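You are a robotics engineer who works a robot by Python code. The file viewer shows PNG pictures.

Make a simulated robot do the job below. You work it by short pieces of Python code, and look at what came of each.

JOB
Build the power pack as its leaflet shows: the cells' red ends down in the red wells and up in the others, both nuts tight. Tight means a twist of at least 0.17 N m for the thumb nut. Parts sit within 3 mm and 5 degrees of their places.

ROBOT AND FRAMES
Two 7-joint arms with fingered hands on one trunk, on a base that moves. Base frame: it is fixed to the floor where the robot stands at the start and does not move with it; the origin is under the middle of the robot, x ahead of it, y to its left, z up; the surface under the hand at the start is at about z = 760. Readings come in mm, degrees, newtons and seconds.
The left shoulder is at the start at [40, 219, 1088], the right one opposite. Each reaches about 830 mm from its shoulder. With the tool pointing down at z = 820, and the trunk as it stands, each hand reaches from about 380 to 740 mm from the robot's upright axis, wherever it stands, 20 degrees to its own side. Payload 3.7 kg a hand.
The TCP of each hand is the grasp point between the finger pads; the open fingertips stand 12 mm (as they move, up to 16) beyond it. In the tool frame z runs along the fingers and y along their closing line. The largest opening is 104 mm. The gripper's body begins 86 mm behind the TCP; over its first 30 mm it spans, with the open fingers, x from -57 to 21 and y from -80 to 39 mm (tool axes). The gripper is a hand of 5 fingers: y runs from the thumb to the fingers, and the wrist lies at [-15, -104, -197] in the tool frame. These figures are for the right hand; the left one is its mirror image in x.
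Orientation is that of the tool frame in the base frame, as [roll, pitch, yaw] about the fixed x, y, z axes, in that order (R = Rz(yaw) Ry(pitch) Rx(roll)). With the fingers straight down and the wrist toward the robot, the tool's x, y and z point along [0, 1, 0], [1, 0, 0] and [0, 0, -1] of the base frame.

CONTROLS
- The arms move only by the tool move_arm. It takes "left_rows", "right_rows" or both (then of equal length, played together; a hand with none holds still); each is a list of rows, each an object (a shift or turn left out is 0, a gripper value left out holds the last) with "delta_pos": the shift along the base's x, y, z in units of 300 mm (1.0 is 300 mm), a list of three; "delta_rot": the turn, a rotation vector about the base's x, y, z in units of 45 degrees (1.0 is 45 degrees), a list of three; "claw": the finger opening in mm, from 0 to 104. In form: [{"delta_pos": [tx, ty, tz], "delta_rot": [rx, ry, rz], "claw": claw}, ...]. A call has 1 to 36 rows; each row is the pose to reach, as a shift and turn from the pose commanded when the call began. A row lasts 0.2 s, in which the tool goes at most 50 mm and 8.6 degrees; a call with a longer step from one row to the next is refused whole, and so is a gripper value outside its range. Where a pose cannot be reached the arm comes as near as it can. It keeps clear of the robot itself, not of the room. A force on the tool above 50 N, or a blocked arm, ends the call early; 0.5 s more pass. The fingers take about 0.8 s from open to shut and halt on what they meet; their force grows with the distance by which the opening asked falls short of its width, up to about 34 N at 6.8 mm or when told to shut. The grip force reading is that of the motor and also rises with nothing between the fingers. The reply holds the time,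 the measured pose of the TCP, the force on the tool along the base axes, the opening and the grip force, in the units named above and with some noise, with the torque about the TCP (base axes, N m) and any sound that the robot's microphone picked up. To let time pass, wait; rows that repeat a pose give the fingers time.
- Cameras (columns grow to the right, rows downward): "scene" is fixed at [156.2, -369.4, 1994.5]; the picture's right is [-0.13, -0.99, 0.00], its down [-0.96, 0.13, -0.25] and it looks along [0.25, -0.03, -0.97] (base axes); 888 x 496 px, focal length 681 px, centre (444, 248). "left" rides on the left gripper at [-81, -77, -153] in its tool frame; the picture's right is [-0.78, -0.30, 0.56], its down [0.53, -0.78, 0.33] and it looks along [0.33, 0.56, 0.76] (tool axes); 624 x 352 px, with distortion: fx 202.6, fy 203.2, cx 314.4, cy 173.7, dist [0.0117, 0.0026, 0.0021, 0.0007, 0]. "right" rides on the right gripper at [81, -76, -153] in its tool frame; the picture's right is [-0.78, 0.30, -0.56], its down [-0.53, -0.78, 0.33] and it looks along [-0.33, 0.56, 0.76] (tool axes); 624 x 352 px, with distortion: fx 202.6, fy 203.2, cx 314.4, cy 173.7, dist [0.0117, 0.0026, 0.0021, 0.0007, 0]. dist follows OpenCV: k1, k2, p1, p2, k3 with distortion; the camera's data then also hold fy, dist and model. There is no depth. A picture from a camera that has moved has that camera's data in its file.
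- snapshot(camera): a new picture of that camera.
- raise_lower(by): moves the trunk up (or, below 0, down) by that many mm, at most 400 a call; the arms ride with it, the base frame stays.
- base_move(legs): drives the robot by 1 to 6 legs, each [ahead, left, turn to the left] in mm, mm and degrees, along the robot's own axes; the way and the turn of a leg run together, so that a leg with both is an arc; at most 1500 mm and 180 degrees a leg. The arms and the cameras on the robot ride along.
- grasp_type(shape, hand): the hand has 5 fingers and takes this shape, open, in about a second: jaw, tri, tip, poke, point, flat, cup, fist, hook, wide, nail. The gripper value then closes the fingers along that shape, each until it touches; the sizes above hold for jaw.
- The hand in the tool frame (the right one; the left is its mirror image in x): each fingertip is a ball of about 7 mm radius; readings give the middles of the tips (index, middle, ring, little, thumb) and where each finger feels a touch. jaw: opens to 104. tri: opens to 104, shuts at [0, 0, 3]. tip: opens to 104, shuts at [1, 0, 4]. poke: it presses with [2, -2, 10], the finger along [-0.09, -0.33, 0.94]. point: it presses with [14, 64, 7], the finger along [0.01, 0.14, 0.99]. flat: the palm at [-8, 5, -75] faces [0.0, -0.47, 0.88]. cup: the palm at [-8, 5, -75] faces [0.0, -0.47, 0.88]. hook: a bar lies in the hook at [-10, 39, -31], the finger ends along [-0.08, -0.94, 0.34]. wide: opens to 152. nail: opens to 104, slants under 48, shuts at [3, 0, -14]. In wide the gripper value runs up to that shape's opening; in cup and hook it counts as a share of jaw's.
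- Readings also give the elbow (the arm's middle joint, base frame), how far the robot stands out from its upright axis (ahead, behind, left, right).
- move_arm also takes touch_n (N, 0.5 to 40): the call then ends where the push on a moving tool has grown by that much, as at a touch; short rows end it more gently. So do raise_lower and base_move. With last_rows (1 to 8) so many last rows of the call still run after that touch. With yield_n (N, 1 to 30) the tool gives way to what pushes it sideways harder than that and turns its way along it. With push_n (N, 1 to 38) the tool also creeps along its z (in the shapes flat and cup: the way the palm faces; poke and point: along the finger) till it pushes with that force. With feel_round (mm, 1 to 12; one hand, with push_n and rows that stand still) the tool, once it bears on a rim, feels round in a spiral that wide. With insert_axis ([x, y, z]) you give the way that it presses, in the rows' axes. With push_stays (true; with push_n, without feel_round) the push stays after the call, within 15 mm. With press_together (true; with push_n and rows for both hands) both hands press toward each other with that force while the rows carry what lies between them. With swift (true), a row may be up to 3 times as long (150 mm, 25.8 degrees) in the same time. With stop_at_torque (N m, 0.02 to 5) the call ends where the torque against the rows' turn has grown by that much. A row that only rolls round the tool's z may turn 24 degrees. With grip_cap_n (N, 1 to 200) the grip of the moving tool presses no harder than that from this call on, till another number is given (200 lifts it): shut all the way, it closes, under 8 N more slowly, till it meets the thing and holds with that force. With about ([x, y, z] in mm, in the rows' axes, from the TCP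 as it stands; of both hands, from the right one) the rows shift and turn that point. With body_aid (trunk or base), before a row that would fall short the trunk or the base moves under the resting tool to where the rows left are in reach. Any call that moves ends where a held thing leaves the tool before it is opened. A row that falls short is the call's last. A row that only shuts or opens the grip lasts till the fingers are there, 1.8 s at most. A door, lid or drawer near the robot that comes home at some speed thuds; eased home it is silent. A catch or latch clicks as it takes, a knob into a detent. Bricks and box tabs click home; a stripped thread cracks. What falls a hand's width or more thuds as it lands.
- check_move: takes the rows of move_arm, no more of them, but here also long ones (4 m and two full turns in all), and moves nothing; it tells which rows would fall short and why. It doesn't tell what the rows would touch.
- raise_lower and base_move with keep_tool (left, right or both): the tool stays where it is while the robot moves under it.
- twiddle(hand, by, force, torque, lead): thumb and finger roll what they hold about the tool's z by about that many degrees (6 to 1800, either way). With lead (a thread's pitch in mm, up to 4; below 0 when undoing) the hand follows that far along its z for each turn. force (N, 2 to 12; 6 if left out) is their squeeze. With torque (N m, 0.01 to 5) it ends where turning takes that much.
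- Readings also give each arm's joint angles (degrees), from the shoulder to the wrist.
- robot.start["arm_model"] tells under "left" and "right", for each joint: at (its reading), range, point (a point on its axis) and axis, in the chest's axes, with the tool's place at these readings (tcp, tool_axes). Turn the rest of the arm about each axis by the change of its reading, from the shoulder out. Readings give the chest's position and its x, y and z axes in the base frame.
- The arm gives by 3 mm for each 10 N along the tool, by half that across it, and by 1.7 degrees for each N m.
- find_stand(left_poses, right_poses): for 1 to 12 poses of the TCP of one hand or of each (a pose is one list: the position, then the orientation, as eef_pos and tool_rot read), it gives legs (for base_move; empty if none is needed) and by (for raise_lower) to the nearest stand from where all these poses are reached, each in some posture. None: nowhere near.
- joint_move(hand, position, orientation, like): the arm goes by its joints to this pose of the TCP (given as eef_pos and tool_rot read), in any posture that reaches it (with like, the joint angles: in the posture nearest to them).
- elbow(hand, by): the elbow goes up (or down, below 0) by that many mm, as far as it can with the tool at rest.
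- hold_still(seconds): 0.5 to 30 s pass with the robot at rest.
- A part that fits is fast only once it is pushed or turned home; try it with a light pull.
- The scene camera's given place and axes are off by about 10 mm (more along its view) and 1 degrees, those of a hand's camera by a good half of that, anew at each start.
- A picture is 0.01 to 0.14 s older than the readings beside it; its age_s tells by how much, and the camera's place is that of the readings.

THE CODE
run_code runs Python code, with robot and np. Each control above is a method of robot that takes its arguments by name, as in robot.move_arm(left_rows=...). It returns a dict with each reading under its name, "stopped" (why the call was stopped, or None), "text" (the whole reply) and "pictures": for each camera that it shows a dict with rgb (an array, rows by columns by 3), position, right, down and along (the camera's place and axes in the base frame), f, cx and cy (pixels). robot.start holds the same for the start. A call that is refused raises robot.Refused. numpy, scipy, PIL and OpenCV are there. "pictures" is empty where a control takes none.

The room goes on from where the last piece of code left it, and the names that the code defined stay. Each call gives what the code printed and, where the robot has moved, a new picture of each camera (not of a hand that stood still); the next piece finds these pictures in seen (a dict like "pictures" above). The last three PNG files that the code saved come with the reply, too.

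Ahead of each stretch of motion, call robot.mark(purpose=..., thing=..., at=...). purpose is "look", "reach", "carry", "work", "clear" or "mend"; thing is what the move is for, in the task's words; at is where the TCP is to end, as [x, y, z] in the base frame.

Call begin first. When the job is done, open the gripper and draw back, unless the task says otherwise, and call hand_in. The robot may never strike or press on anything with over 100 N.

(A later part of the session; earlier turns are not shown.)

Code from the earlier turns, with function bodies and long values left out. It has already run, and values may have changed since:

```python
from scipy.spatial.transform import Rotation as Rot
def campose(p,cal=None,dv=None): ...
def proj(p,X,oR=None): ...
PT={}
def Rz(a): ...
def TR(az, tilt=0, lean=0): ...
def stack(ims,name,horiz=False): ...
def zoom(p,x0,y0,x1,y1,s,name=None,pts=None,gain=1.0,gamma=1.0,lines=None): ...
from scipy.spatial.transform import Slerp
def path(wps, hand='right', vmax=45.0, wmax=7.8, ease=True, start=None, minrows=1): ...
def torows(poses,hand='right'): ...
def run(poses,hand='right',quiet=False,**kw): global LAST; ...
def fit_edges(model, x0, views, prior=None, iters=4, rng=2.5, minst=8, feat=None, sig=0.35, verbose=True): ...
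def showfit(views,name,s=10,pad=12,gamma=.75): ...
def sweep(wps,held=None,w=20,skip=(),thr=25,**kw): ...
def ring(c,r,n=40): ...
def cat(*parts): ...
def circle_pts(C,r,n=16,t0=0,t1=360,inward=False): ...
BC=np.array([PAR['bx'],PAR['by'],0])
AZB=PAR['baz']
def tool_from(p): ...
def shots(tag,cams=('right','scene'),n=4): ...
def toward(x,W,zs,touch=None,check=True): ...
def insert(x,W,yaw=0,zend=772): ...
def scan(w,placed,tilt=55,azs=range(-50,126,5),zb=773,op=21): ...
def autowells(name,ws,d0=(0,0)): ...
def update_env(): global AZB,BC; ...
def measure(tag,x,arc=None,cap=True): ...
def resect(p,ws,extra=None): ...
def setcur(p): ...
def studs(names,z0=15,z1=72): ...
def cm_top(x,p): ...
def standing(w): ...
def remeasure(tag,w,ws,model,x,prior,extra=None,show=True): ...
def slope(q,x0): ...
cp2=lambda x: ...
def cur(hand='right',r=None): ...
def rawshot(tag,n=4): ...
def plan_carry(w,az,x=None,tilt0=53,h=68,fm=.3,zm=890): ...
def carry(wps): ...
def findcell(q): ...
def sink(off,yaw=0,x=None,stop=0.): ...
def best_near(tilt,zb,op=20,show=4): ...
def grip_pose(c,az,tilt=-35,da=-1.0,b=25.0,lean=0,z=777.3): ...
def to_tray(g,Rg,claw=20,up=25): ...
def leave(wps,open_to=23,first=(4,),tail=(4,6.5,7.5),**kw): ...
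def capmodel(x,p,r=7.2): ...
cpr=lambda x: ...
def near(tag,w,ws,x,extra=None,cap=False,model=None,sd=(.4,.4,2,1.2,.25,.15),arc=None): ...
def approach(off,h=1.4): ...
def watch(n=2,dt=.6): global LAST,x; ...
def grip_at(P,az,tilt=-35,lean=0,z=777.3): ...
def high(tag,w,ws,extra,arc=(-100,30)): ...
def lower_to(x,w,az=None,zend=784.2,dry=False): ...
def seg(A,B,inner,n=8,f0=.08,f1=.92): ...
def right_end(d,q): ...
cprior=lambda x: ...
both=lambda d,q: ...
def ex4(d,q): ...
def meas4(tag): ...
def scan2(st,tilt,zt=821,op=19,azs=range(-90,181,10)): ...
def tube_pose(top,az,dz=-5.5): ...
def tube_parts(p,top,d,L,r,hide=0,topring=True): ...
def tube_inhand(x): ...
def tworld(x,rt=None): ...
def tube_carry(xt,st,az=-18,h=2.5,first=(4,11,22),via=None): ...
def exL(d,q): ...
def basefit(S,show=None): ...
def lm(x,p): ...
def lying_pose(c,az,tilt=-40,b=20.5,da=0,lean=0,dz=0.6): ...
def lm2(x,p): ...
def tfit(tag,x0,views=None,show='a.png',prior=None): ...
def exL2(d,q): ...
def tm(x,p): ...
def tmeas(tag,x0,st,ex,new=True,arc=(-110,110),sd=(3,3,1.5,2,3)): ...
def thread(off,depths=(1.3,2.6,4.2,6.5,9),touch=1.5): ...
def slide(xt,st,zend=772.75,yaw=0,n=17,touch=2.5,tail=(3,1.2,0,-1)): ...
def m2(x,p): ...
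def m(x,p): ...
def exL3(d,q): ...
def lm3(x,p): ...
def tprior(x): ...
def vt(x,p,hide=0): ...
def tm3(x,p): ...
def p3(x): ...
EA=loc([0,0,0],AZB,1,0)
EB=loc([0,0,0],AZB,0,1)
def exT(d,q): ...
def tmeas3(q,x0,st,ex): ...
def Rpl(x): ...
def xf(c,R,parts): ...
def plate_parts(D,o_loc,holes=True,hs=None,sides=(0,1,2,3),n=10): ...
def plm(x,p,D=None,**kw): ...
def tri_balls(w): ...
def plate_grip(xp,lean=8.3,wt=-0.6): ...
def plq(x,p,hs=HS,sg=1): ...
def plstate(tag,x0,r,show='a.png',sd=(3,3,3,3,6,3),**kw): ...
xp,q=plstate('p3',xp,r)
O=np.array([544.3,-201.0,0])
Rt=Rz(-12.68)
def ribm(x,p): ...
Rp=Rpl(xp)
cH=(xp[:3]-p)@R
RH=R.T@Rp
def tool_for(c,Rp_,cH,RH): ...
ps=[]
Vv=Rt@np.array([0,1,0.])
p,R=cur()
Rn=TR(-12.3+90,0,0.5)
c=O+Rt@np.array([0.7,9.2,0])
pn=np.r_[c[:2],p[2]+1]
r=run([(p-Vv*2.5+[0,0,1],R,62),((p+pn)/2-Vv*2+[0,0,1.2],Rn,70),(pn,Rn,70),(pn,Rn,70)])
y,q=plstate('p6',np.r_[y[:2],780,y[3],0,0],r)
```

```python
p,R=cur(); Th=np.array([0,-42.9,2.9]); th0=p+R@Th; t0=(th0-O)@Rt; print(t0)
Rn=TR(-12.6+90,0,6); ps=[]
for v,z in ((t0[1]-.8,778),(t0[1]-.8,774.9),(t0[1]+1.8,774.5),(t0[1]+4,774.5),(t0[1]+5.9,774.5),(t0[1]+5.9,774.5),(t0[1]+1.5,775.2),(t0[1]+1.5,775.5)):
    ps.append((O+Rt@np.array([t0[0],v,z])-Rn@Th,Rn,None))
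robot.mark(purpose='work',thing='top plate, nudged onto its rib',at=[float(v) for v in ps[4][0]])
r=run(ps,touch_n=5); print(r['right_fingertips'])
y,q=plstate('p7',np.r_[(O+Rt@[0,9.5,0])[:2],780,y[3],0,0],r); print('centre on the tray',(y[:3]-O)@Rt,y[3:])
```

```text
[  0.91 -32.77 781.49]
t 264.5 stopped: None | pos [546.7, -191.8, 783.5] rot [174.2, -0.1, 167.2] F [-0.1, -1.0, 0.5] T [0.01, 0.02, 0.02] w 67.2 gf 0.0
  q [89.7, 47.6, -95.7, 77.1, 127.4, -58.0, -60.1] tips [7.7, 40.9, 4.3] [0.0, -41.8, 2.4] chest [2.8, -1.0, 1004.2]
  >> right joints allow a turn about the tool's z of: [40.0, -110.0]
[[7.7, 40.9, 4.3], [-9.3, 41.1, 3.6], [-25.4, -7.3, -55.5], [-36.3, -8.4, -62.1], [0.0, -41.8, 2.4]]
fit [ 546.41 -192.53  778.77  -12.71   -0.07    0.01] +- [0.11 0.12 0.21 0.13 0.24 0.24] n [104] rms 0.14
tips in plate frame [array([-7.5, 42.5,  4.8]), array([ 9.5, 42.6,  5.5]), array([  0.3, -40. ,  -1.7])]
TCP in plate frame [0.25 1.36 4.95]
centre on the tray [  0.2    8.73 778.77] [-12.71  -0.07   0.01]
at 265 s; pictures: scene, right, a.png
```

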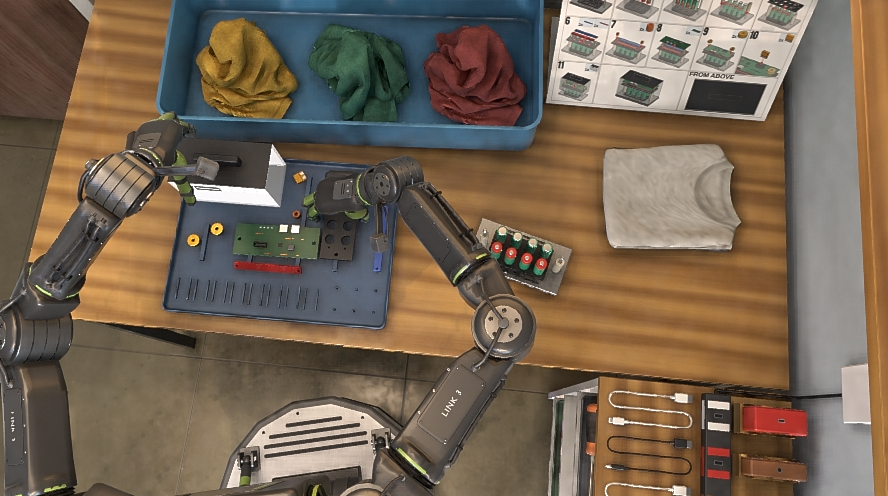

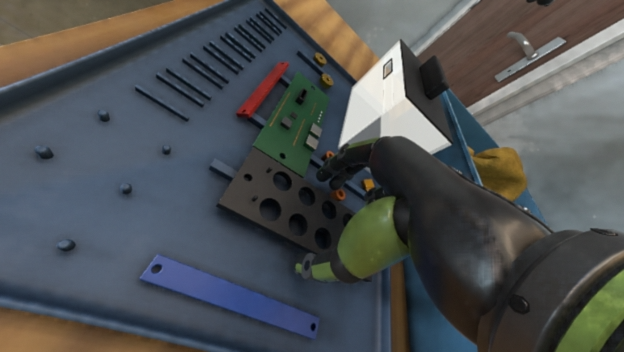

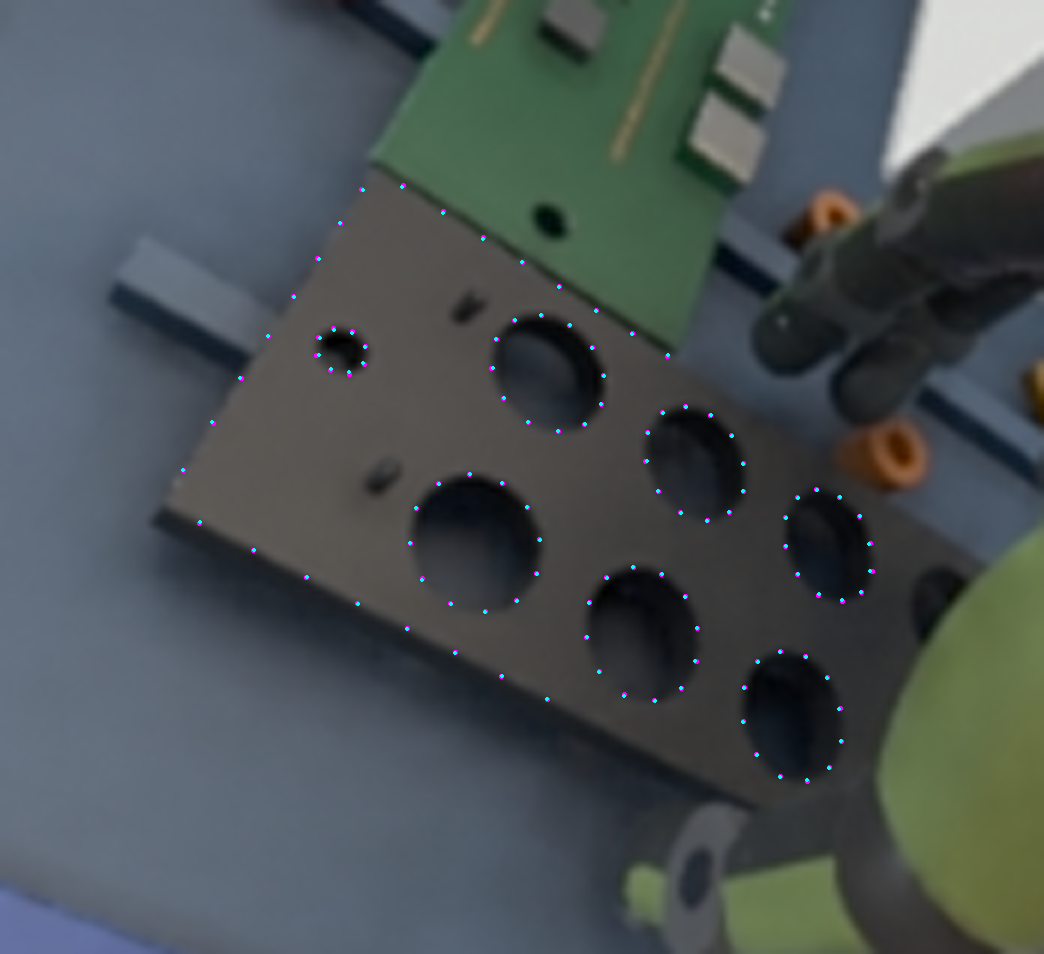

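```python
xp=y; Rg=TR(xp[3]+90,0,0.3); g=xp[:3]+[0,0,-0.6]+Rt@np.array([-0.2,0.5,0]); p,R=cur(); sl=Slerp([0,1],Rot.from_matrix([R,Rg]))
robot.mark(purpose='reach',thing='top plate',at=[float(v) for v in g])
r=run([(p+(g-p)*f,sl(min(1,f*1.3)).as_matrix(),65) for f in (.4,.75,1,1)],touch_n=2)
y,q=plstate('p8',xp,r,show='b.png'); p,R=cur(); e=(p-y[:3])@Rpl(y)
if abs(e[2]+.5)<1.5 and abs(e[1])<2.5:
    r=run([(p+[0,0,-.5-e[2]],R,0)]*2,grip_cap_n=8); print(r['right_fingertips'])
    xp,q=plstate('p9',y,r)
```

```text
t 265.9 stopped: None | pos [545.8, -192.1, 777.9] rot [179.0, 0.2, 167.1] F [0.9, 0.1, -0.5] T [0.01, 0.0, -0.01] w 65.7 gf 0.0
  q [91.6, 45.9, -98.0, 77.5, 123.2, -58.7, -56.2] tips [7.6, 39.6, 3.7] [-0.2, -40.5, 3.3] chest [2.8, -1.0, 1004.2]
  >> right joints allow a turn about the tool's z of: [220.0, -80.0]
fit [ 546.84 -192.56  779.11  -12.8     0.32   -0.15] +- [0.11 0.11 0.21 0.12 0.26 0.24] n [104] rms 0.15
tips in plate frame [array([-7.9, 40.3, -4.7]), array([ 8.4, 40.1, -5.2]), array([ -0.1, -39.9,  -5.1])]
TCP in plate frame [-0.33  0.61 -1.39]
t 267.2 stopped: None | pos [546.1, -192.2, 777.9] rot [179.0, 0.2, 167.1] F [-0.5, 0.1, 0.6] T [0.0, -0.02, 0.01] w 55.1 gf 8.2
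  q [91.6, 45.9, -98.0, 77.6, 123.2, -58.8, -56.1] tips [9.3, 34.6, 3.9] [1.3, -36.6, 2.1] chest [2.8, -1.0, 1004.2]
  >> right_touch: [[8.9, 28.3, 4.0], [-9.1, 28.4, 4.2], -, -, [0.9, -31.3, 2.9]]
  >> right joints allow a turn about the tool's z of: [220.0, -80.0]
[[9.3, 34.6, 3.9], [-8.8, 33.7, 3.6], [-25.2, -7.0, -59.3], [-35.1, -7.7, -65.3], [1.3, -36.6, 2.1]]
fit [ 546.39 -192.67  779.33  -13.06   -0.28   -0.24] +- [0.11 0.11 0.21 0.12 0.26 0.24] n [103] rms 0.15
tips in plate frame [array([-9.5, 35. , -4.2]), array([ 8.6, 34.2, -3.9]), array([ -1.1, -36.2,  -4. ])]
TCP in plate frame [ 0.01  0.35 -1.1 ]
at 267 s; pictures: scene, right, b.png, a.png
```

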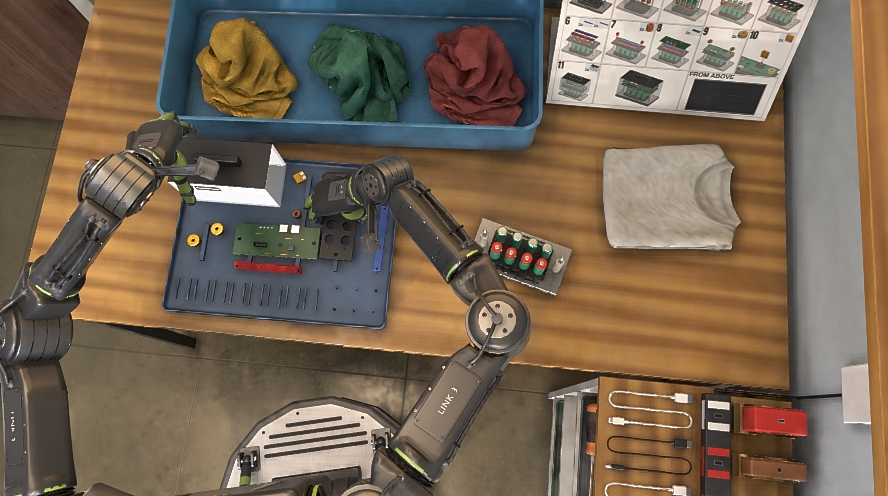

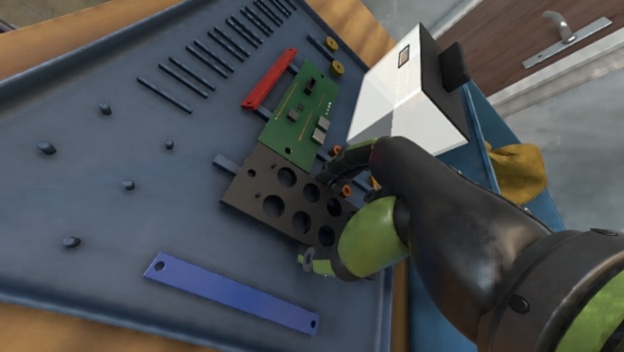

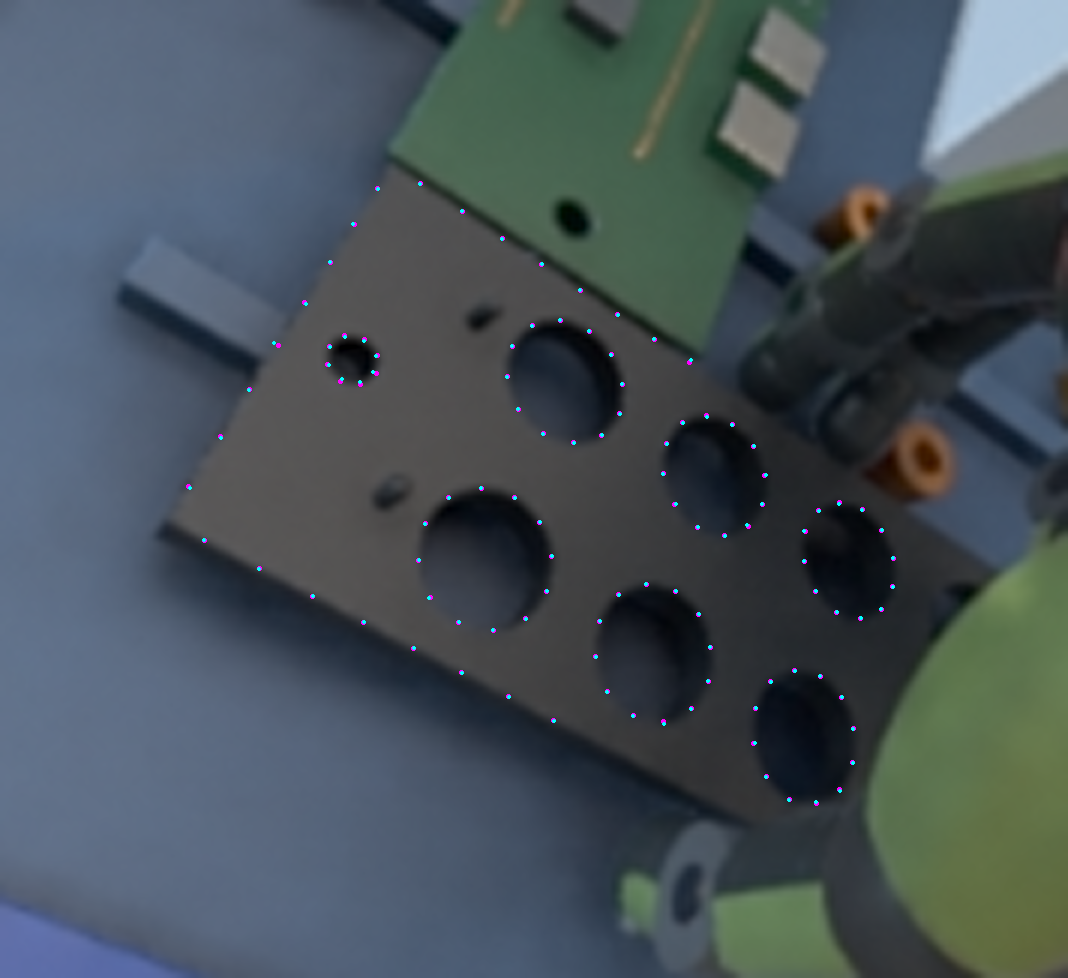

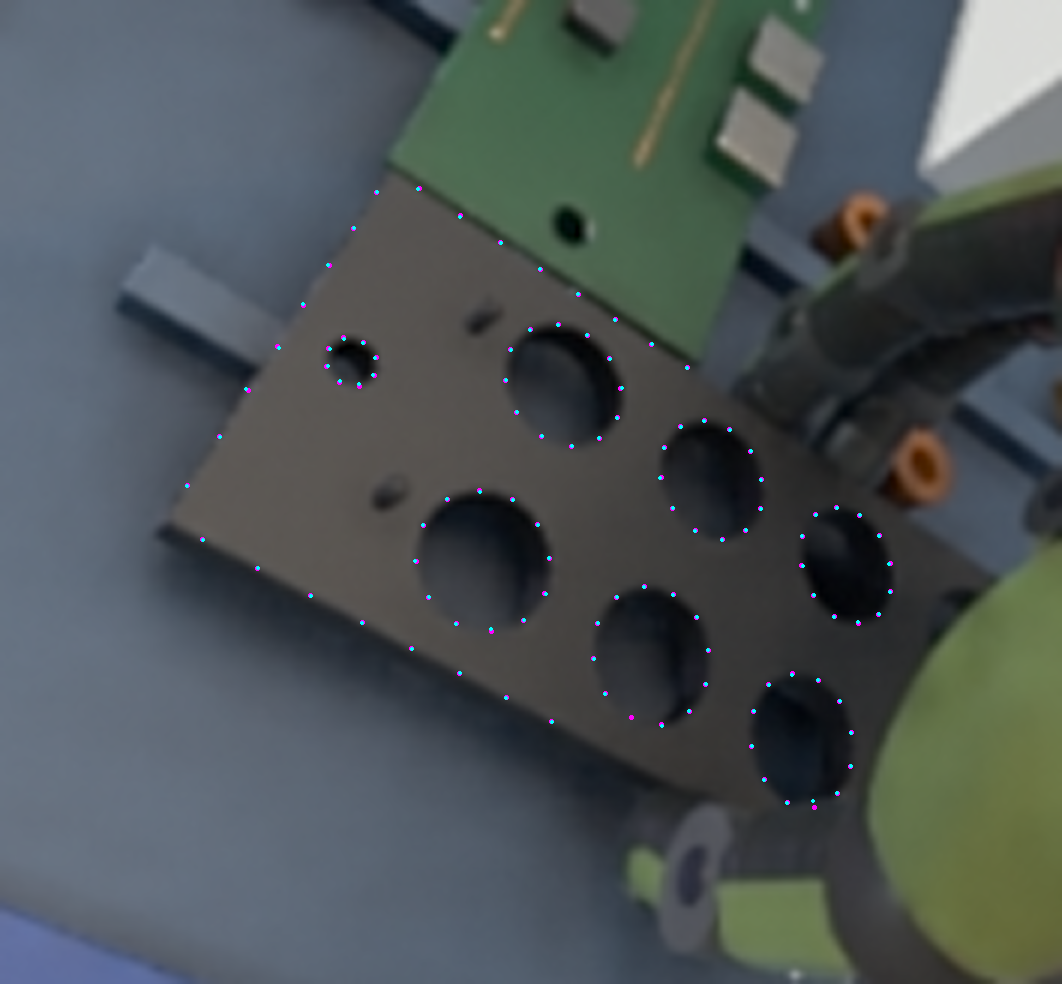

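```python
p,R=cur(); cH=(xp[:3]-p)@R; RH=R.T@Rpl(xp)
def pl_from(cH,RH,rt=None):
    p,R=cur() if rt is None else rt; Rp=R@RH; e=Rot.from_matrix(Rp).as_euler('xyz',degrees=True); return np.r_[p+R@cH,e[2],e[0],e[1]]
AZP=AZB-90
heldP=np.array([np.r_[cH+RH@[u,v,-4],5] for u in np.linspace(-75,75,16) for v in (-26,0,26)])
pm,Rm=tool_for([505,-325,822],Rpl([0,0,0,-75,0,0]),cH,RH); st0=(p+[0,0,9],R); sl=Slerp([0,1],Rot.from_matrix([R,Rm]))
wps=[(p+[0,-6,28],sl(.03).as_matrix()),(pm,Rm)]
sweep(wps,heldP,w=60,start=st0,skip=('table',))
ps=[(p+[0,0,3],R,None),(p+[0,0,9],R,None)]+path(wps,start=st0,vmax=28,wmax=7)
t=robot.check_move(right_rows=torows(ps))['text'].split('\n')[0]; print(t,len(ps)); assert t.startswith('every')
robot.mark(purpose='carry',thing='top plate onto the studs and cells',at=[float(BC[0]),float(BC[1]),836.])
r=run(ps); y,q=plstate('p10',pl_from(cH,RH),r)
```

```text
clear {'tray': (-0.3, 0.03)} rows 10
every row is in reach 13
t 270.3 stopped: None | pos [505.8, -325.6, 821.7] rot [179.2, -0.2, 105.4] F [0.0, 0.0, -0.6] T [0.03, -0.02, 0.0] w 55.1 gf 7.8
  q [114.3, 71.4, -116.4, 107.5, 81.3, -49.4, 24.9] tips [7.6, 34.4, 4.7] [0.5, -35.8, 2.5] chest [1.8, -1.8, 1003.0]
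  >> right_touch: [[7.7, 28.2, 4.0], [-8.9, 29.8, 3.3], -, -, [0.1, -31.5, 2.8]]
  >> right joints allow a turn about the tool's z of: [160.0, -170.0]
fit [ 504.22 -325.58  823.6   -74.99   -0.41   -0.15] +- [0.14 0.06 0.2  0.12 0.26 0.25] n [104] rms 0.21
tips in plate frame [array([-7.9, 35.3, -5.3]), array([ 8.5, 34.7, -4.3]), array([ -0.4, -34.9,  -4.7])]
TCP in plate frame [-0.06  0.87 -1.4 ]
at 270 s; pictures: scene, right, a.png
```

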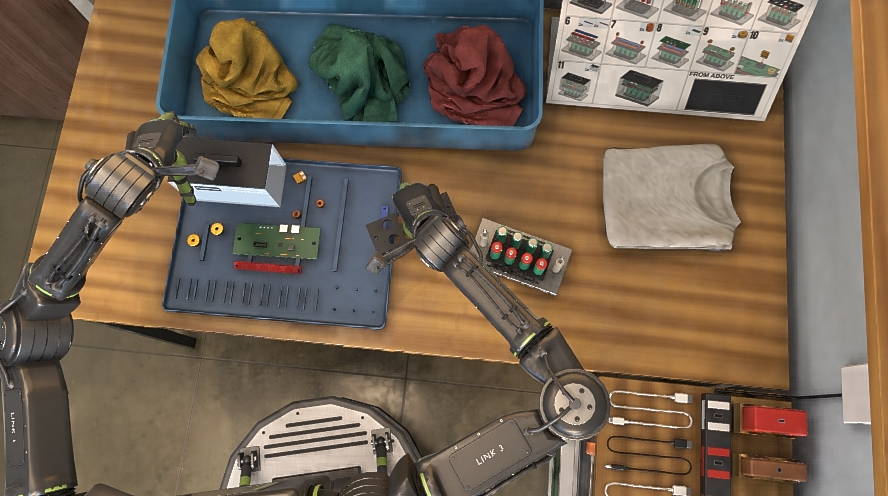

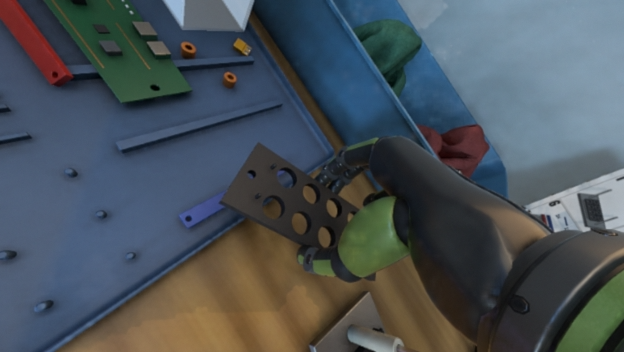

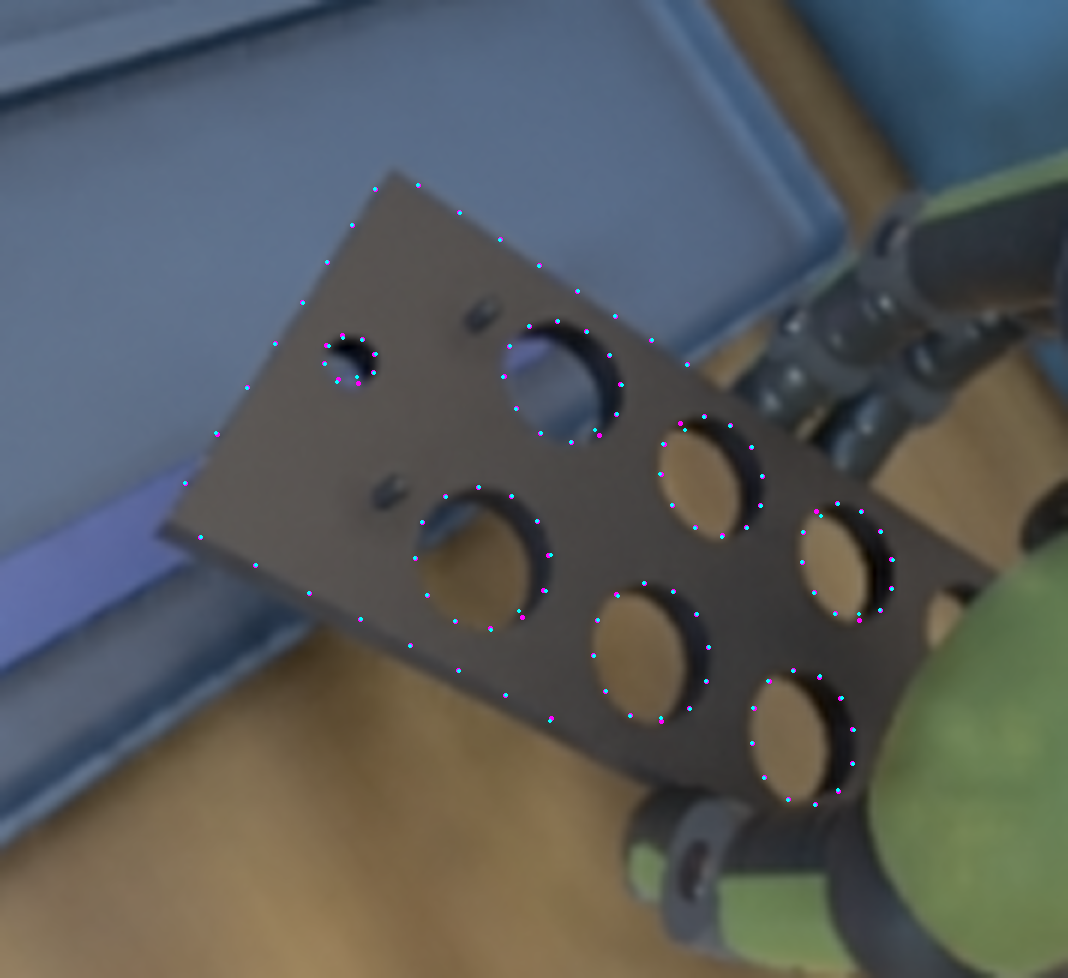

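```python
p,R=cur(); cH=(y[:3]-p)@R; RH=R.T@Rpl(y); PT_=8.0
pe,Re=tool_for([BC[0],BC[1],862.8+6+PT_],Rpl([0,0,0,AZP,0,0]),cH,RH); sl=Slerp([0,1],Rot.from_matrix([R,Re]))
wps=[(np.r_[p[:2]+(pe-p)[:2]*.08,872],sl(.3).as_matrix()),(np.r_[p[:2]+(pe-p)[:2]*.45,893],sl(.75).as_matrix()),(pe+[0,0,9],Re)]
sweep(wps,heldP,w=60,skip=('table',))
ps=path(wps,vmax=28,wmax=7)+[(pe+[0,0,k],Re,None) for k in (4,1.2,0)]
t=robot.check_move(right_rows=torows(ps+[(pe-[0,0,42],Re,None)]))['text'].split('\n')[0]; print(t,len(ps)); assert t.startswith('every')
r=run(ps); q=rawshot('p11',6); S=shots('p11',('scene',),6)[0]
zoom(q,190,120,400,320,5,'a.png',gamma=.7,pts={'L':PT['studL'],'Lb':PT['studLb'],'R':PT['studR']},lines=[[PT[k] for k in ('bsFL','bsNL','bsNR','bsFR','bsFL')]])
zoom(S,455,200,595,305,8,'b.png',gamma=.8)
```

```text
clear {'studL': (13.5, 1.0), 'studR': (12.6, 1.0)} rows 8
every row is in reach 13
t 273.1 stopped: None | pos [431.5, -509.0, 874.8] rot [178.9, -0.1, 62.2] F [0.4, -0.5, -1.3] T [0.0, -0.01, -0.02] w 55.1 gf 8.2
  q [121.4, 91.9, -107.4, 108.9, 66.8, -76.2, 45.5] tips [7.6, 34.4, 4.7] [0.5, -35.8, 2.5] chest [1.3, -2.2, 1004.0]
  >> right_touch: [[8.0, 29.1, 4.3], [-8.7, 28.9, 4.3], -, -, [0.0, -31.0, 2.9]]
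  >> right joints allow a turn about the tool's z of: [150.0, -150.0]
at 273 s; pictures: scene, right, a.png, b.png
```

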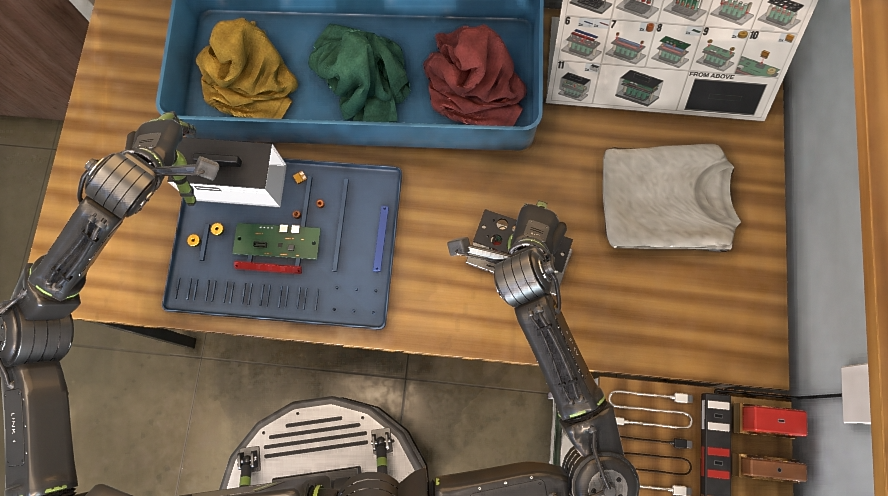

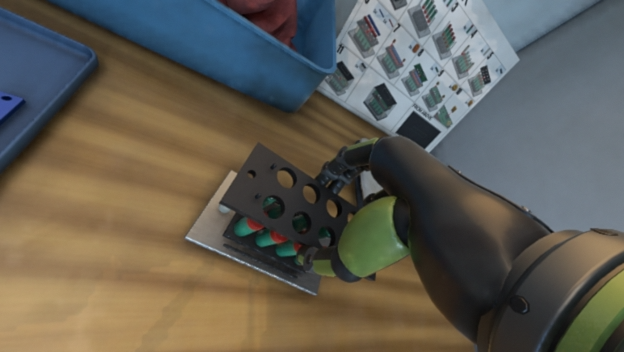

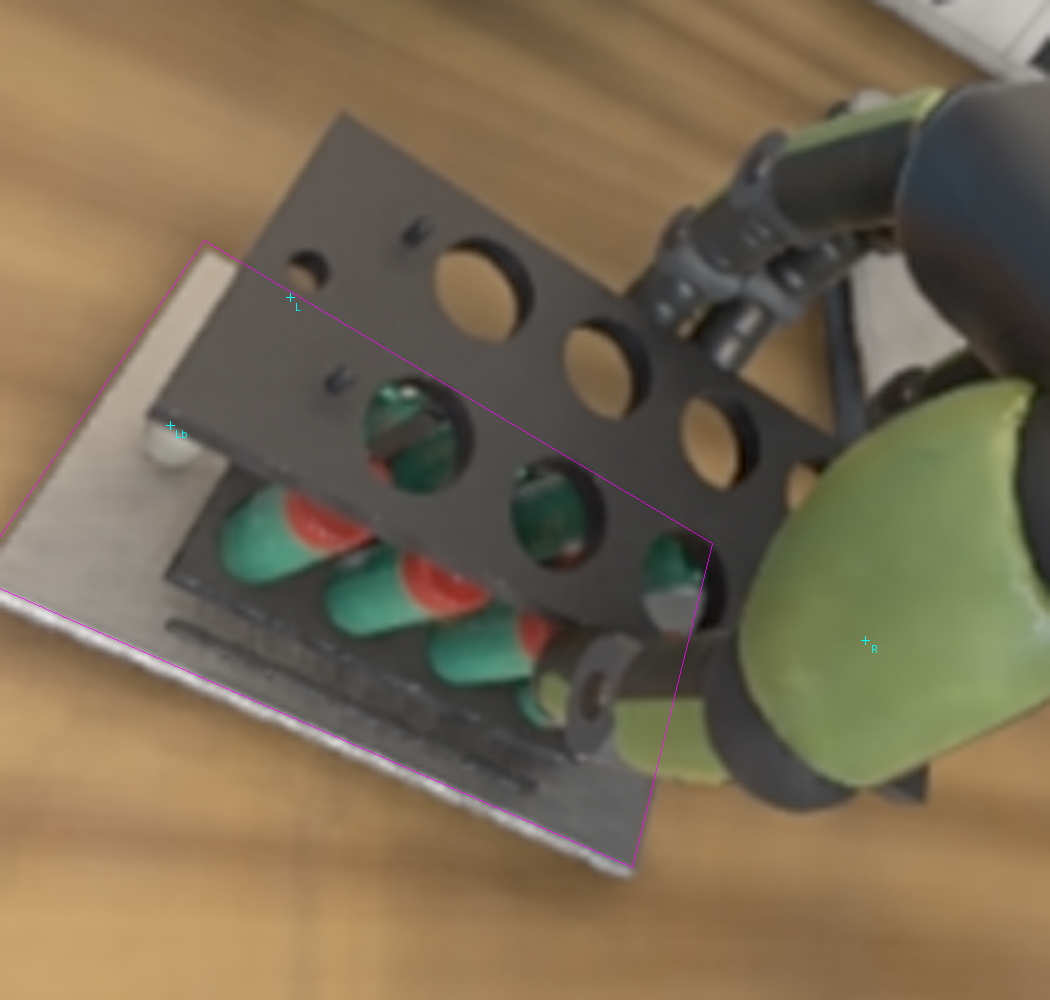

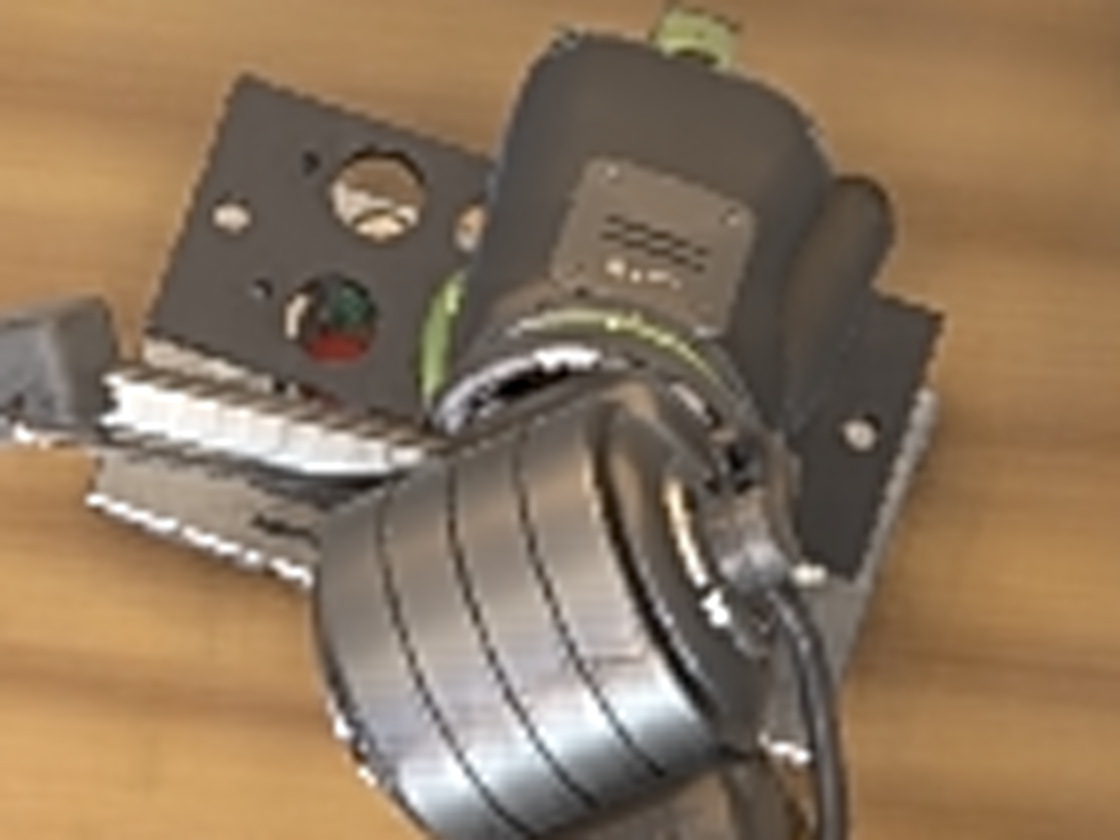

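```python
def exP(d,q):
    return [seg(PT['bsNR']+d,PT['bsFR']+d,-5*EA,5,.03,.22),seg(PT['bsNL']+d,PT['bsFL']+d,5*EA,12,.04,.96),seg(PT['bsNLb']+d,PT['bsNRb']+d,5*EB,16,.03,.97),seg(PT['hNLb']+d,PT['hFLb']+d,5*EA,4,.05,.3),seg(PT['bsFL']+d,PT['bsFR']+d,-5*EB,2,.01,.035)]
def resect4(p,ex,yawsd=.25):
    p.pop('dv',None); C0=np.r_[BC[:2],0]
    def m(x,q):
        X,I,T=cat(*ex(np.zeros(3),q)); Rm=Rz(x[3]); f=lambda A:(A-C0)@Rm.T+C0+x[:3]; return f(X),f(I),T@Rm.T
    x=fit_edges(m,[0,0,0,0],[p],lambda x:x/[1.5,1.5,1,yawsd],iters=5,rng=2.5,minst=5)
    Ri=Rz(-x[3]); g=lambda P:Ri@(P-C0-x[:3])+C0; o=campose(p)[0]; t,R=tool_from(p)
    p['dv']=np.r_[g(o)-o,0,0,-x[3]]; p['rt']=(g(t),Ri@R); p['_X']=cat(*ex(np.zeros(3),p))[0]; return x
def plS(x,p):
    R=Rpl(x); c=np.array(x[:3]); A=lambda u,v:np.array([u,v,0.])
    parts=[circle_pts(A(-42,15),9.55,10),circle_pts(A(-42,-15),9.55,10),seg(A(-79,30),A(-25,30),A(0,-5),8),seg(A(-79,-26),A(-79,30),A(5,0),8),seg(A(66,30),A(79,30),A(0,-5),3,.2,.8),seg(A(79,-25),A(79,30),A(-5,0),9)]
    return xf(c,R,parts)
def plboth(x,p): return plS(x,p) if p['cam']=='scene' else plq(x,p)
def holes_off(x,t=8.):
    R=Rpl(x); out=[x[:3]+R@np.array([u,0,-t])-PT[s] for u,s in ((-70,'studL'),(70,'studR'))]
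    print('   L a,b,z',np.round([out[0]@EA,out[0]@EB,out[0][2]],2),' R',np.round([out[1]@EA,out[1]@EB,out[1][2]],2),' yaw err',round(x[3]-AZP,2),'roll,pitch',np.round(x[4:],2)); return out
def plmeas(q,S,x0):
    resect4(q,exP); showfit([q],'b.png'); setcur(q)
    sd=np.array([3,3,3,2,2,2]); x1=fit_edges(plq,x0,[q],lambda x:(x-x0)/sd,iters=6,rng=3,minst=4); holes_off(x1)
    x2=fit_edges(plS,x1,[S],lambda x:(x-x1)/[3,3,.3,2,.1,.1],iters=5,rng=2,minst=4); holes_off(x2); showfit([q,S],'a.png')
    return x1,x2
x1,x2=plmeas(q,S,pl_from(cH,RH))
```

```text
fit [ 0.56 -1.56 -0.76  0.02] +- [0.1  0.12 0.38 0.09] n [39] rms 0.22
fit [ 430.95 -506.11  876.8  -118.     -0.22   -0.04] +- [0.09 0.12 0.2  0.13 0.27 0.25] n [103] rms 0.24
   L a,b,z [-2.88 -1.88  5.96]  R [-2.77 -0.87  6.06]  yaw err 0.41 roll,pitch [-0.22 -0.04]
fit [ 433.09 -507.33  876.75 -118.06   -0.22   -0.04] +- [0.18 0.14 0.3  0.17 0.1  0.1 ] n [48] rms 0.23
   L a,b,z [-2.83  0.65  5.91]  R [-2.71  1.51  6.01]  yaw err 0.35 roll,pitch [-0.22 -0.04]
at 273 s; pictures: b.png, a.png
```

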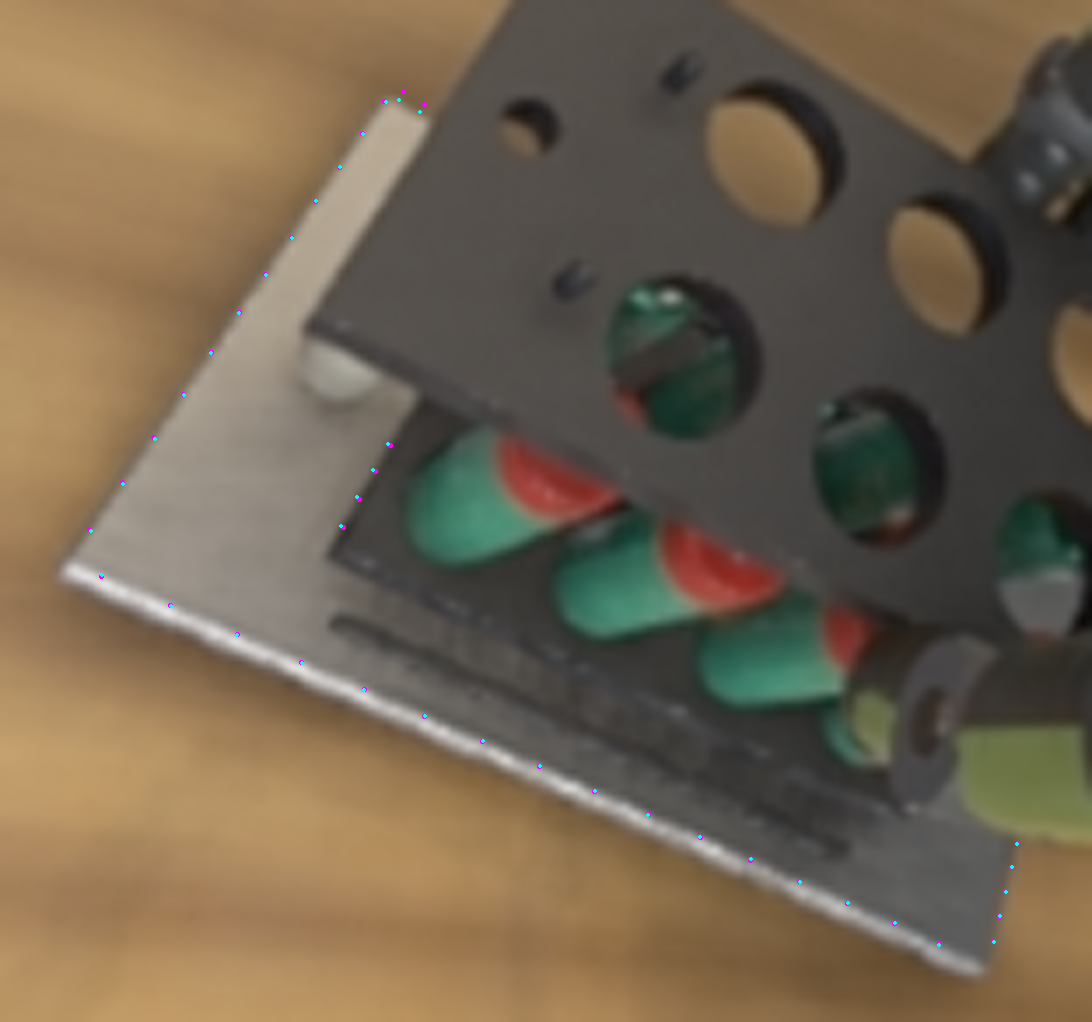

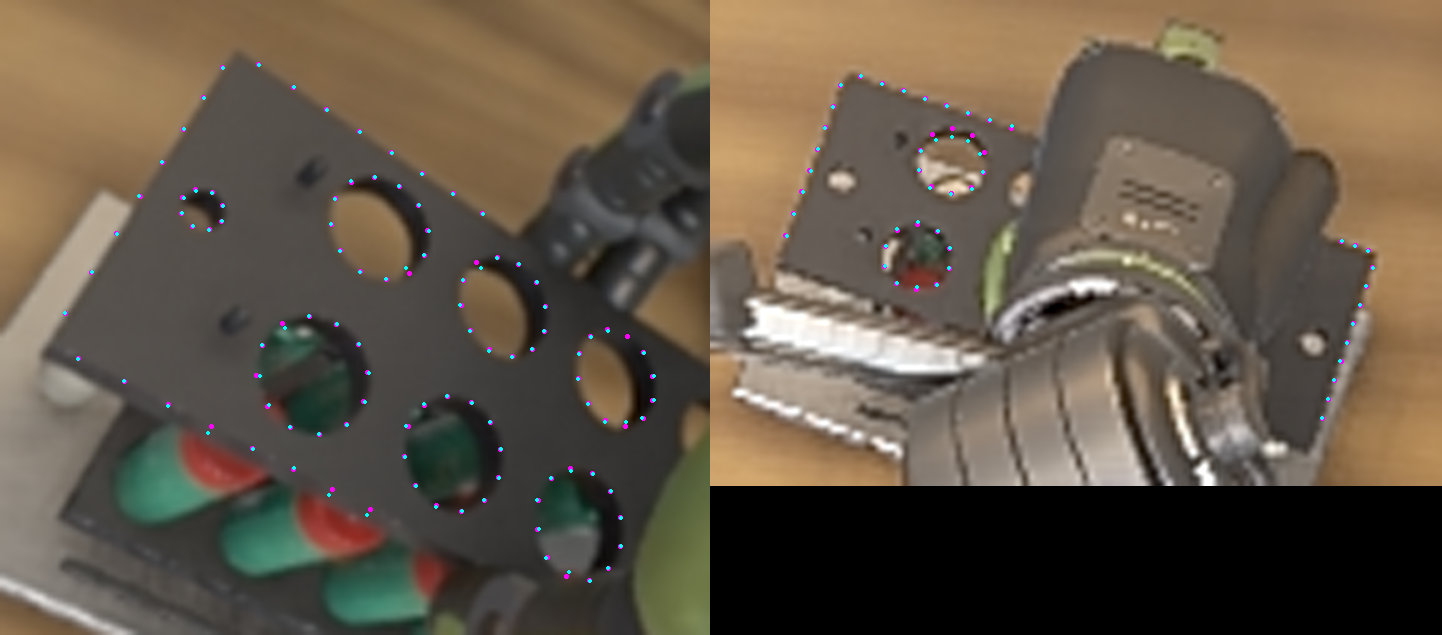

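```python
def exP(d,q):
    return [seg(PT['bsNR']+d,PT['bsFR']+d,-5*EA,5,.03,.22),seg(PT['bsNL']+d,PT['bsFL']+d,5*EA,12,.04,.96),seg(PT['bsNLb']+d,PT['bsNRb']+d,5*EB,16,.03,.97),seg(PT['hNLb']+d,PT['hFLb']+d,-5*EA,4,.05,.3),seg(PT['bsFL']+d,PT['bsFR']+d,-5*EB,3,.008,.035)]
BLUE=lambda c:c[...,2]
def resect4(p,ex,yawsd=.25,feat=BLUE):
    p.pop('dv',None); C0=np.r_[BC[:2],0]
    def m(x,q):
        X,I,T=cat(*ex(np.zeros(3),q)); Rm=Rz(x[3]); f=lambda A:(A-C0)@Rm.T+C0+x[:3]; return f(X),f(I),T@Rm.T
    x=fit_edges(m,[0,0,0,0],[p],lambda x:x/[1.5,1.5,1,yawsd],iters=5,rng=2.5,minst=5,feat=feat)
    Ri=Rz(-x[3]); g=lambda P:Ri@(P-C0-x[:3])+C0; o=campose(p)[0]; t,R=tool_from(p)
    p['dv']=np.r_[g(o)-o,0,0,-x[3]]; p['rt']=(g(t),Ri@R); p['_X']=cat(*ex(np.zeros(3),p))[0]; return x
x1,x2=plmeas(q,S,x1)
R2=Rpl(x2); u,v=proj(S,PT['studL'])[0].astype(int)
ims=[]
for s,uu in (('studL',-70),('studR',70)):
    u,v=proj(S,PT[s])[0].astype(int); ims.append(zoom(S,u-9,v-12,u+11,v+8,30,gamma=.8,lines=[ring(x2[:3]+R2@[uu,0,0],3.5),ring(x2[:3]+R2@[uu,0,-8],3.5),ring(PT[s],2.3)]))
stack(ims,'c.png',True)
```

```text
fit [-1.29 -0.48 -2.44 -0.2 ] +- [0.11 0.12 0.53 0.09] n [38] rms 0.24
fit [ 432.79 -507.46  870.91 -117.81    0.02   -0.04] +- [0.12 0.14 0.26 0.16 0.38 0.36] n [72] rms 0.36
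   L a,b,z [-2.57  0.18  0.07]  R [-2.46  1.65  0.17]  yaw err 0.6 roll,pitch [ 0.02 -0.04]
fit [ 434.6  -508.12  870.98 -118.05    0.02   -0.04] +- [0.18 0.14 0.3  0.18 0.1  0.1 ] n [48] rms 0.24
   L a,b,z [-2.85  2.39  0.14]  R [-2.74  3.26  0.25]  yaw err 0.36 roll,pitch [ 0.02 -0.04]
at 273 s; pictures: b.png, a.png, c.png
```

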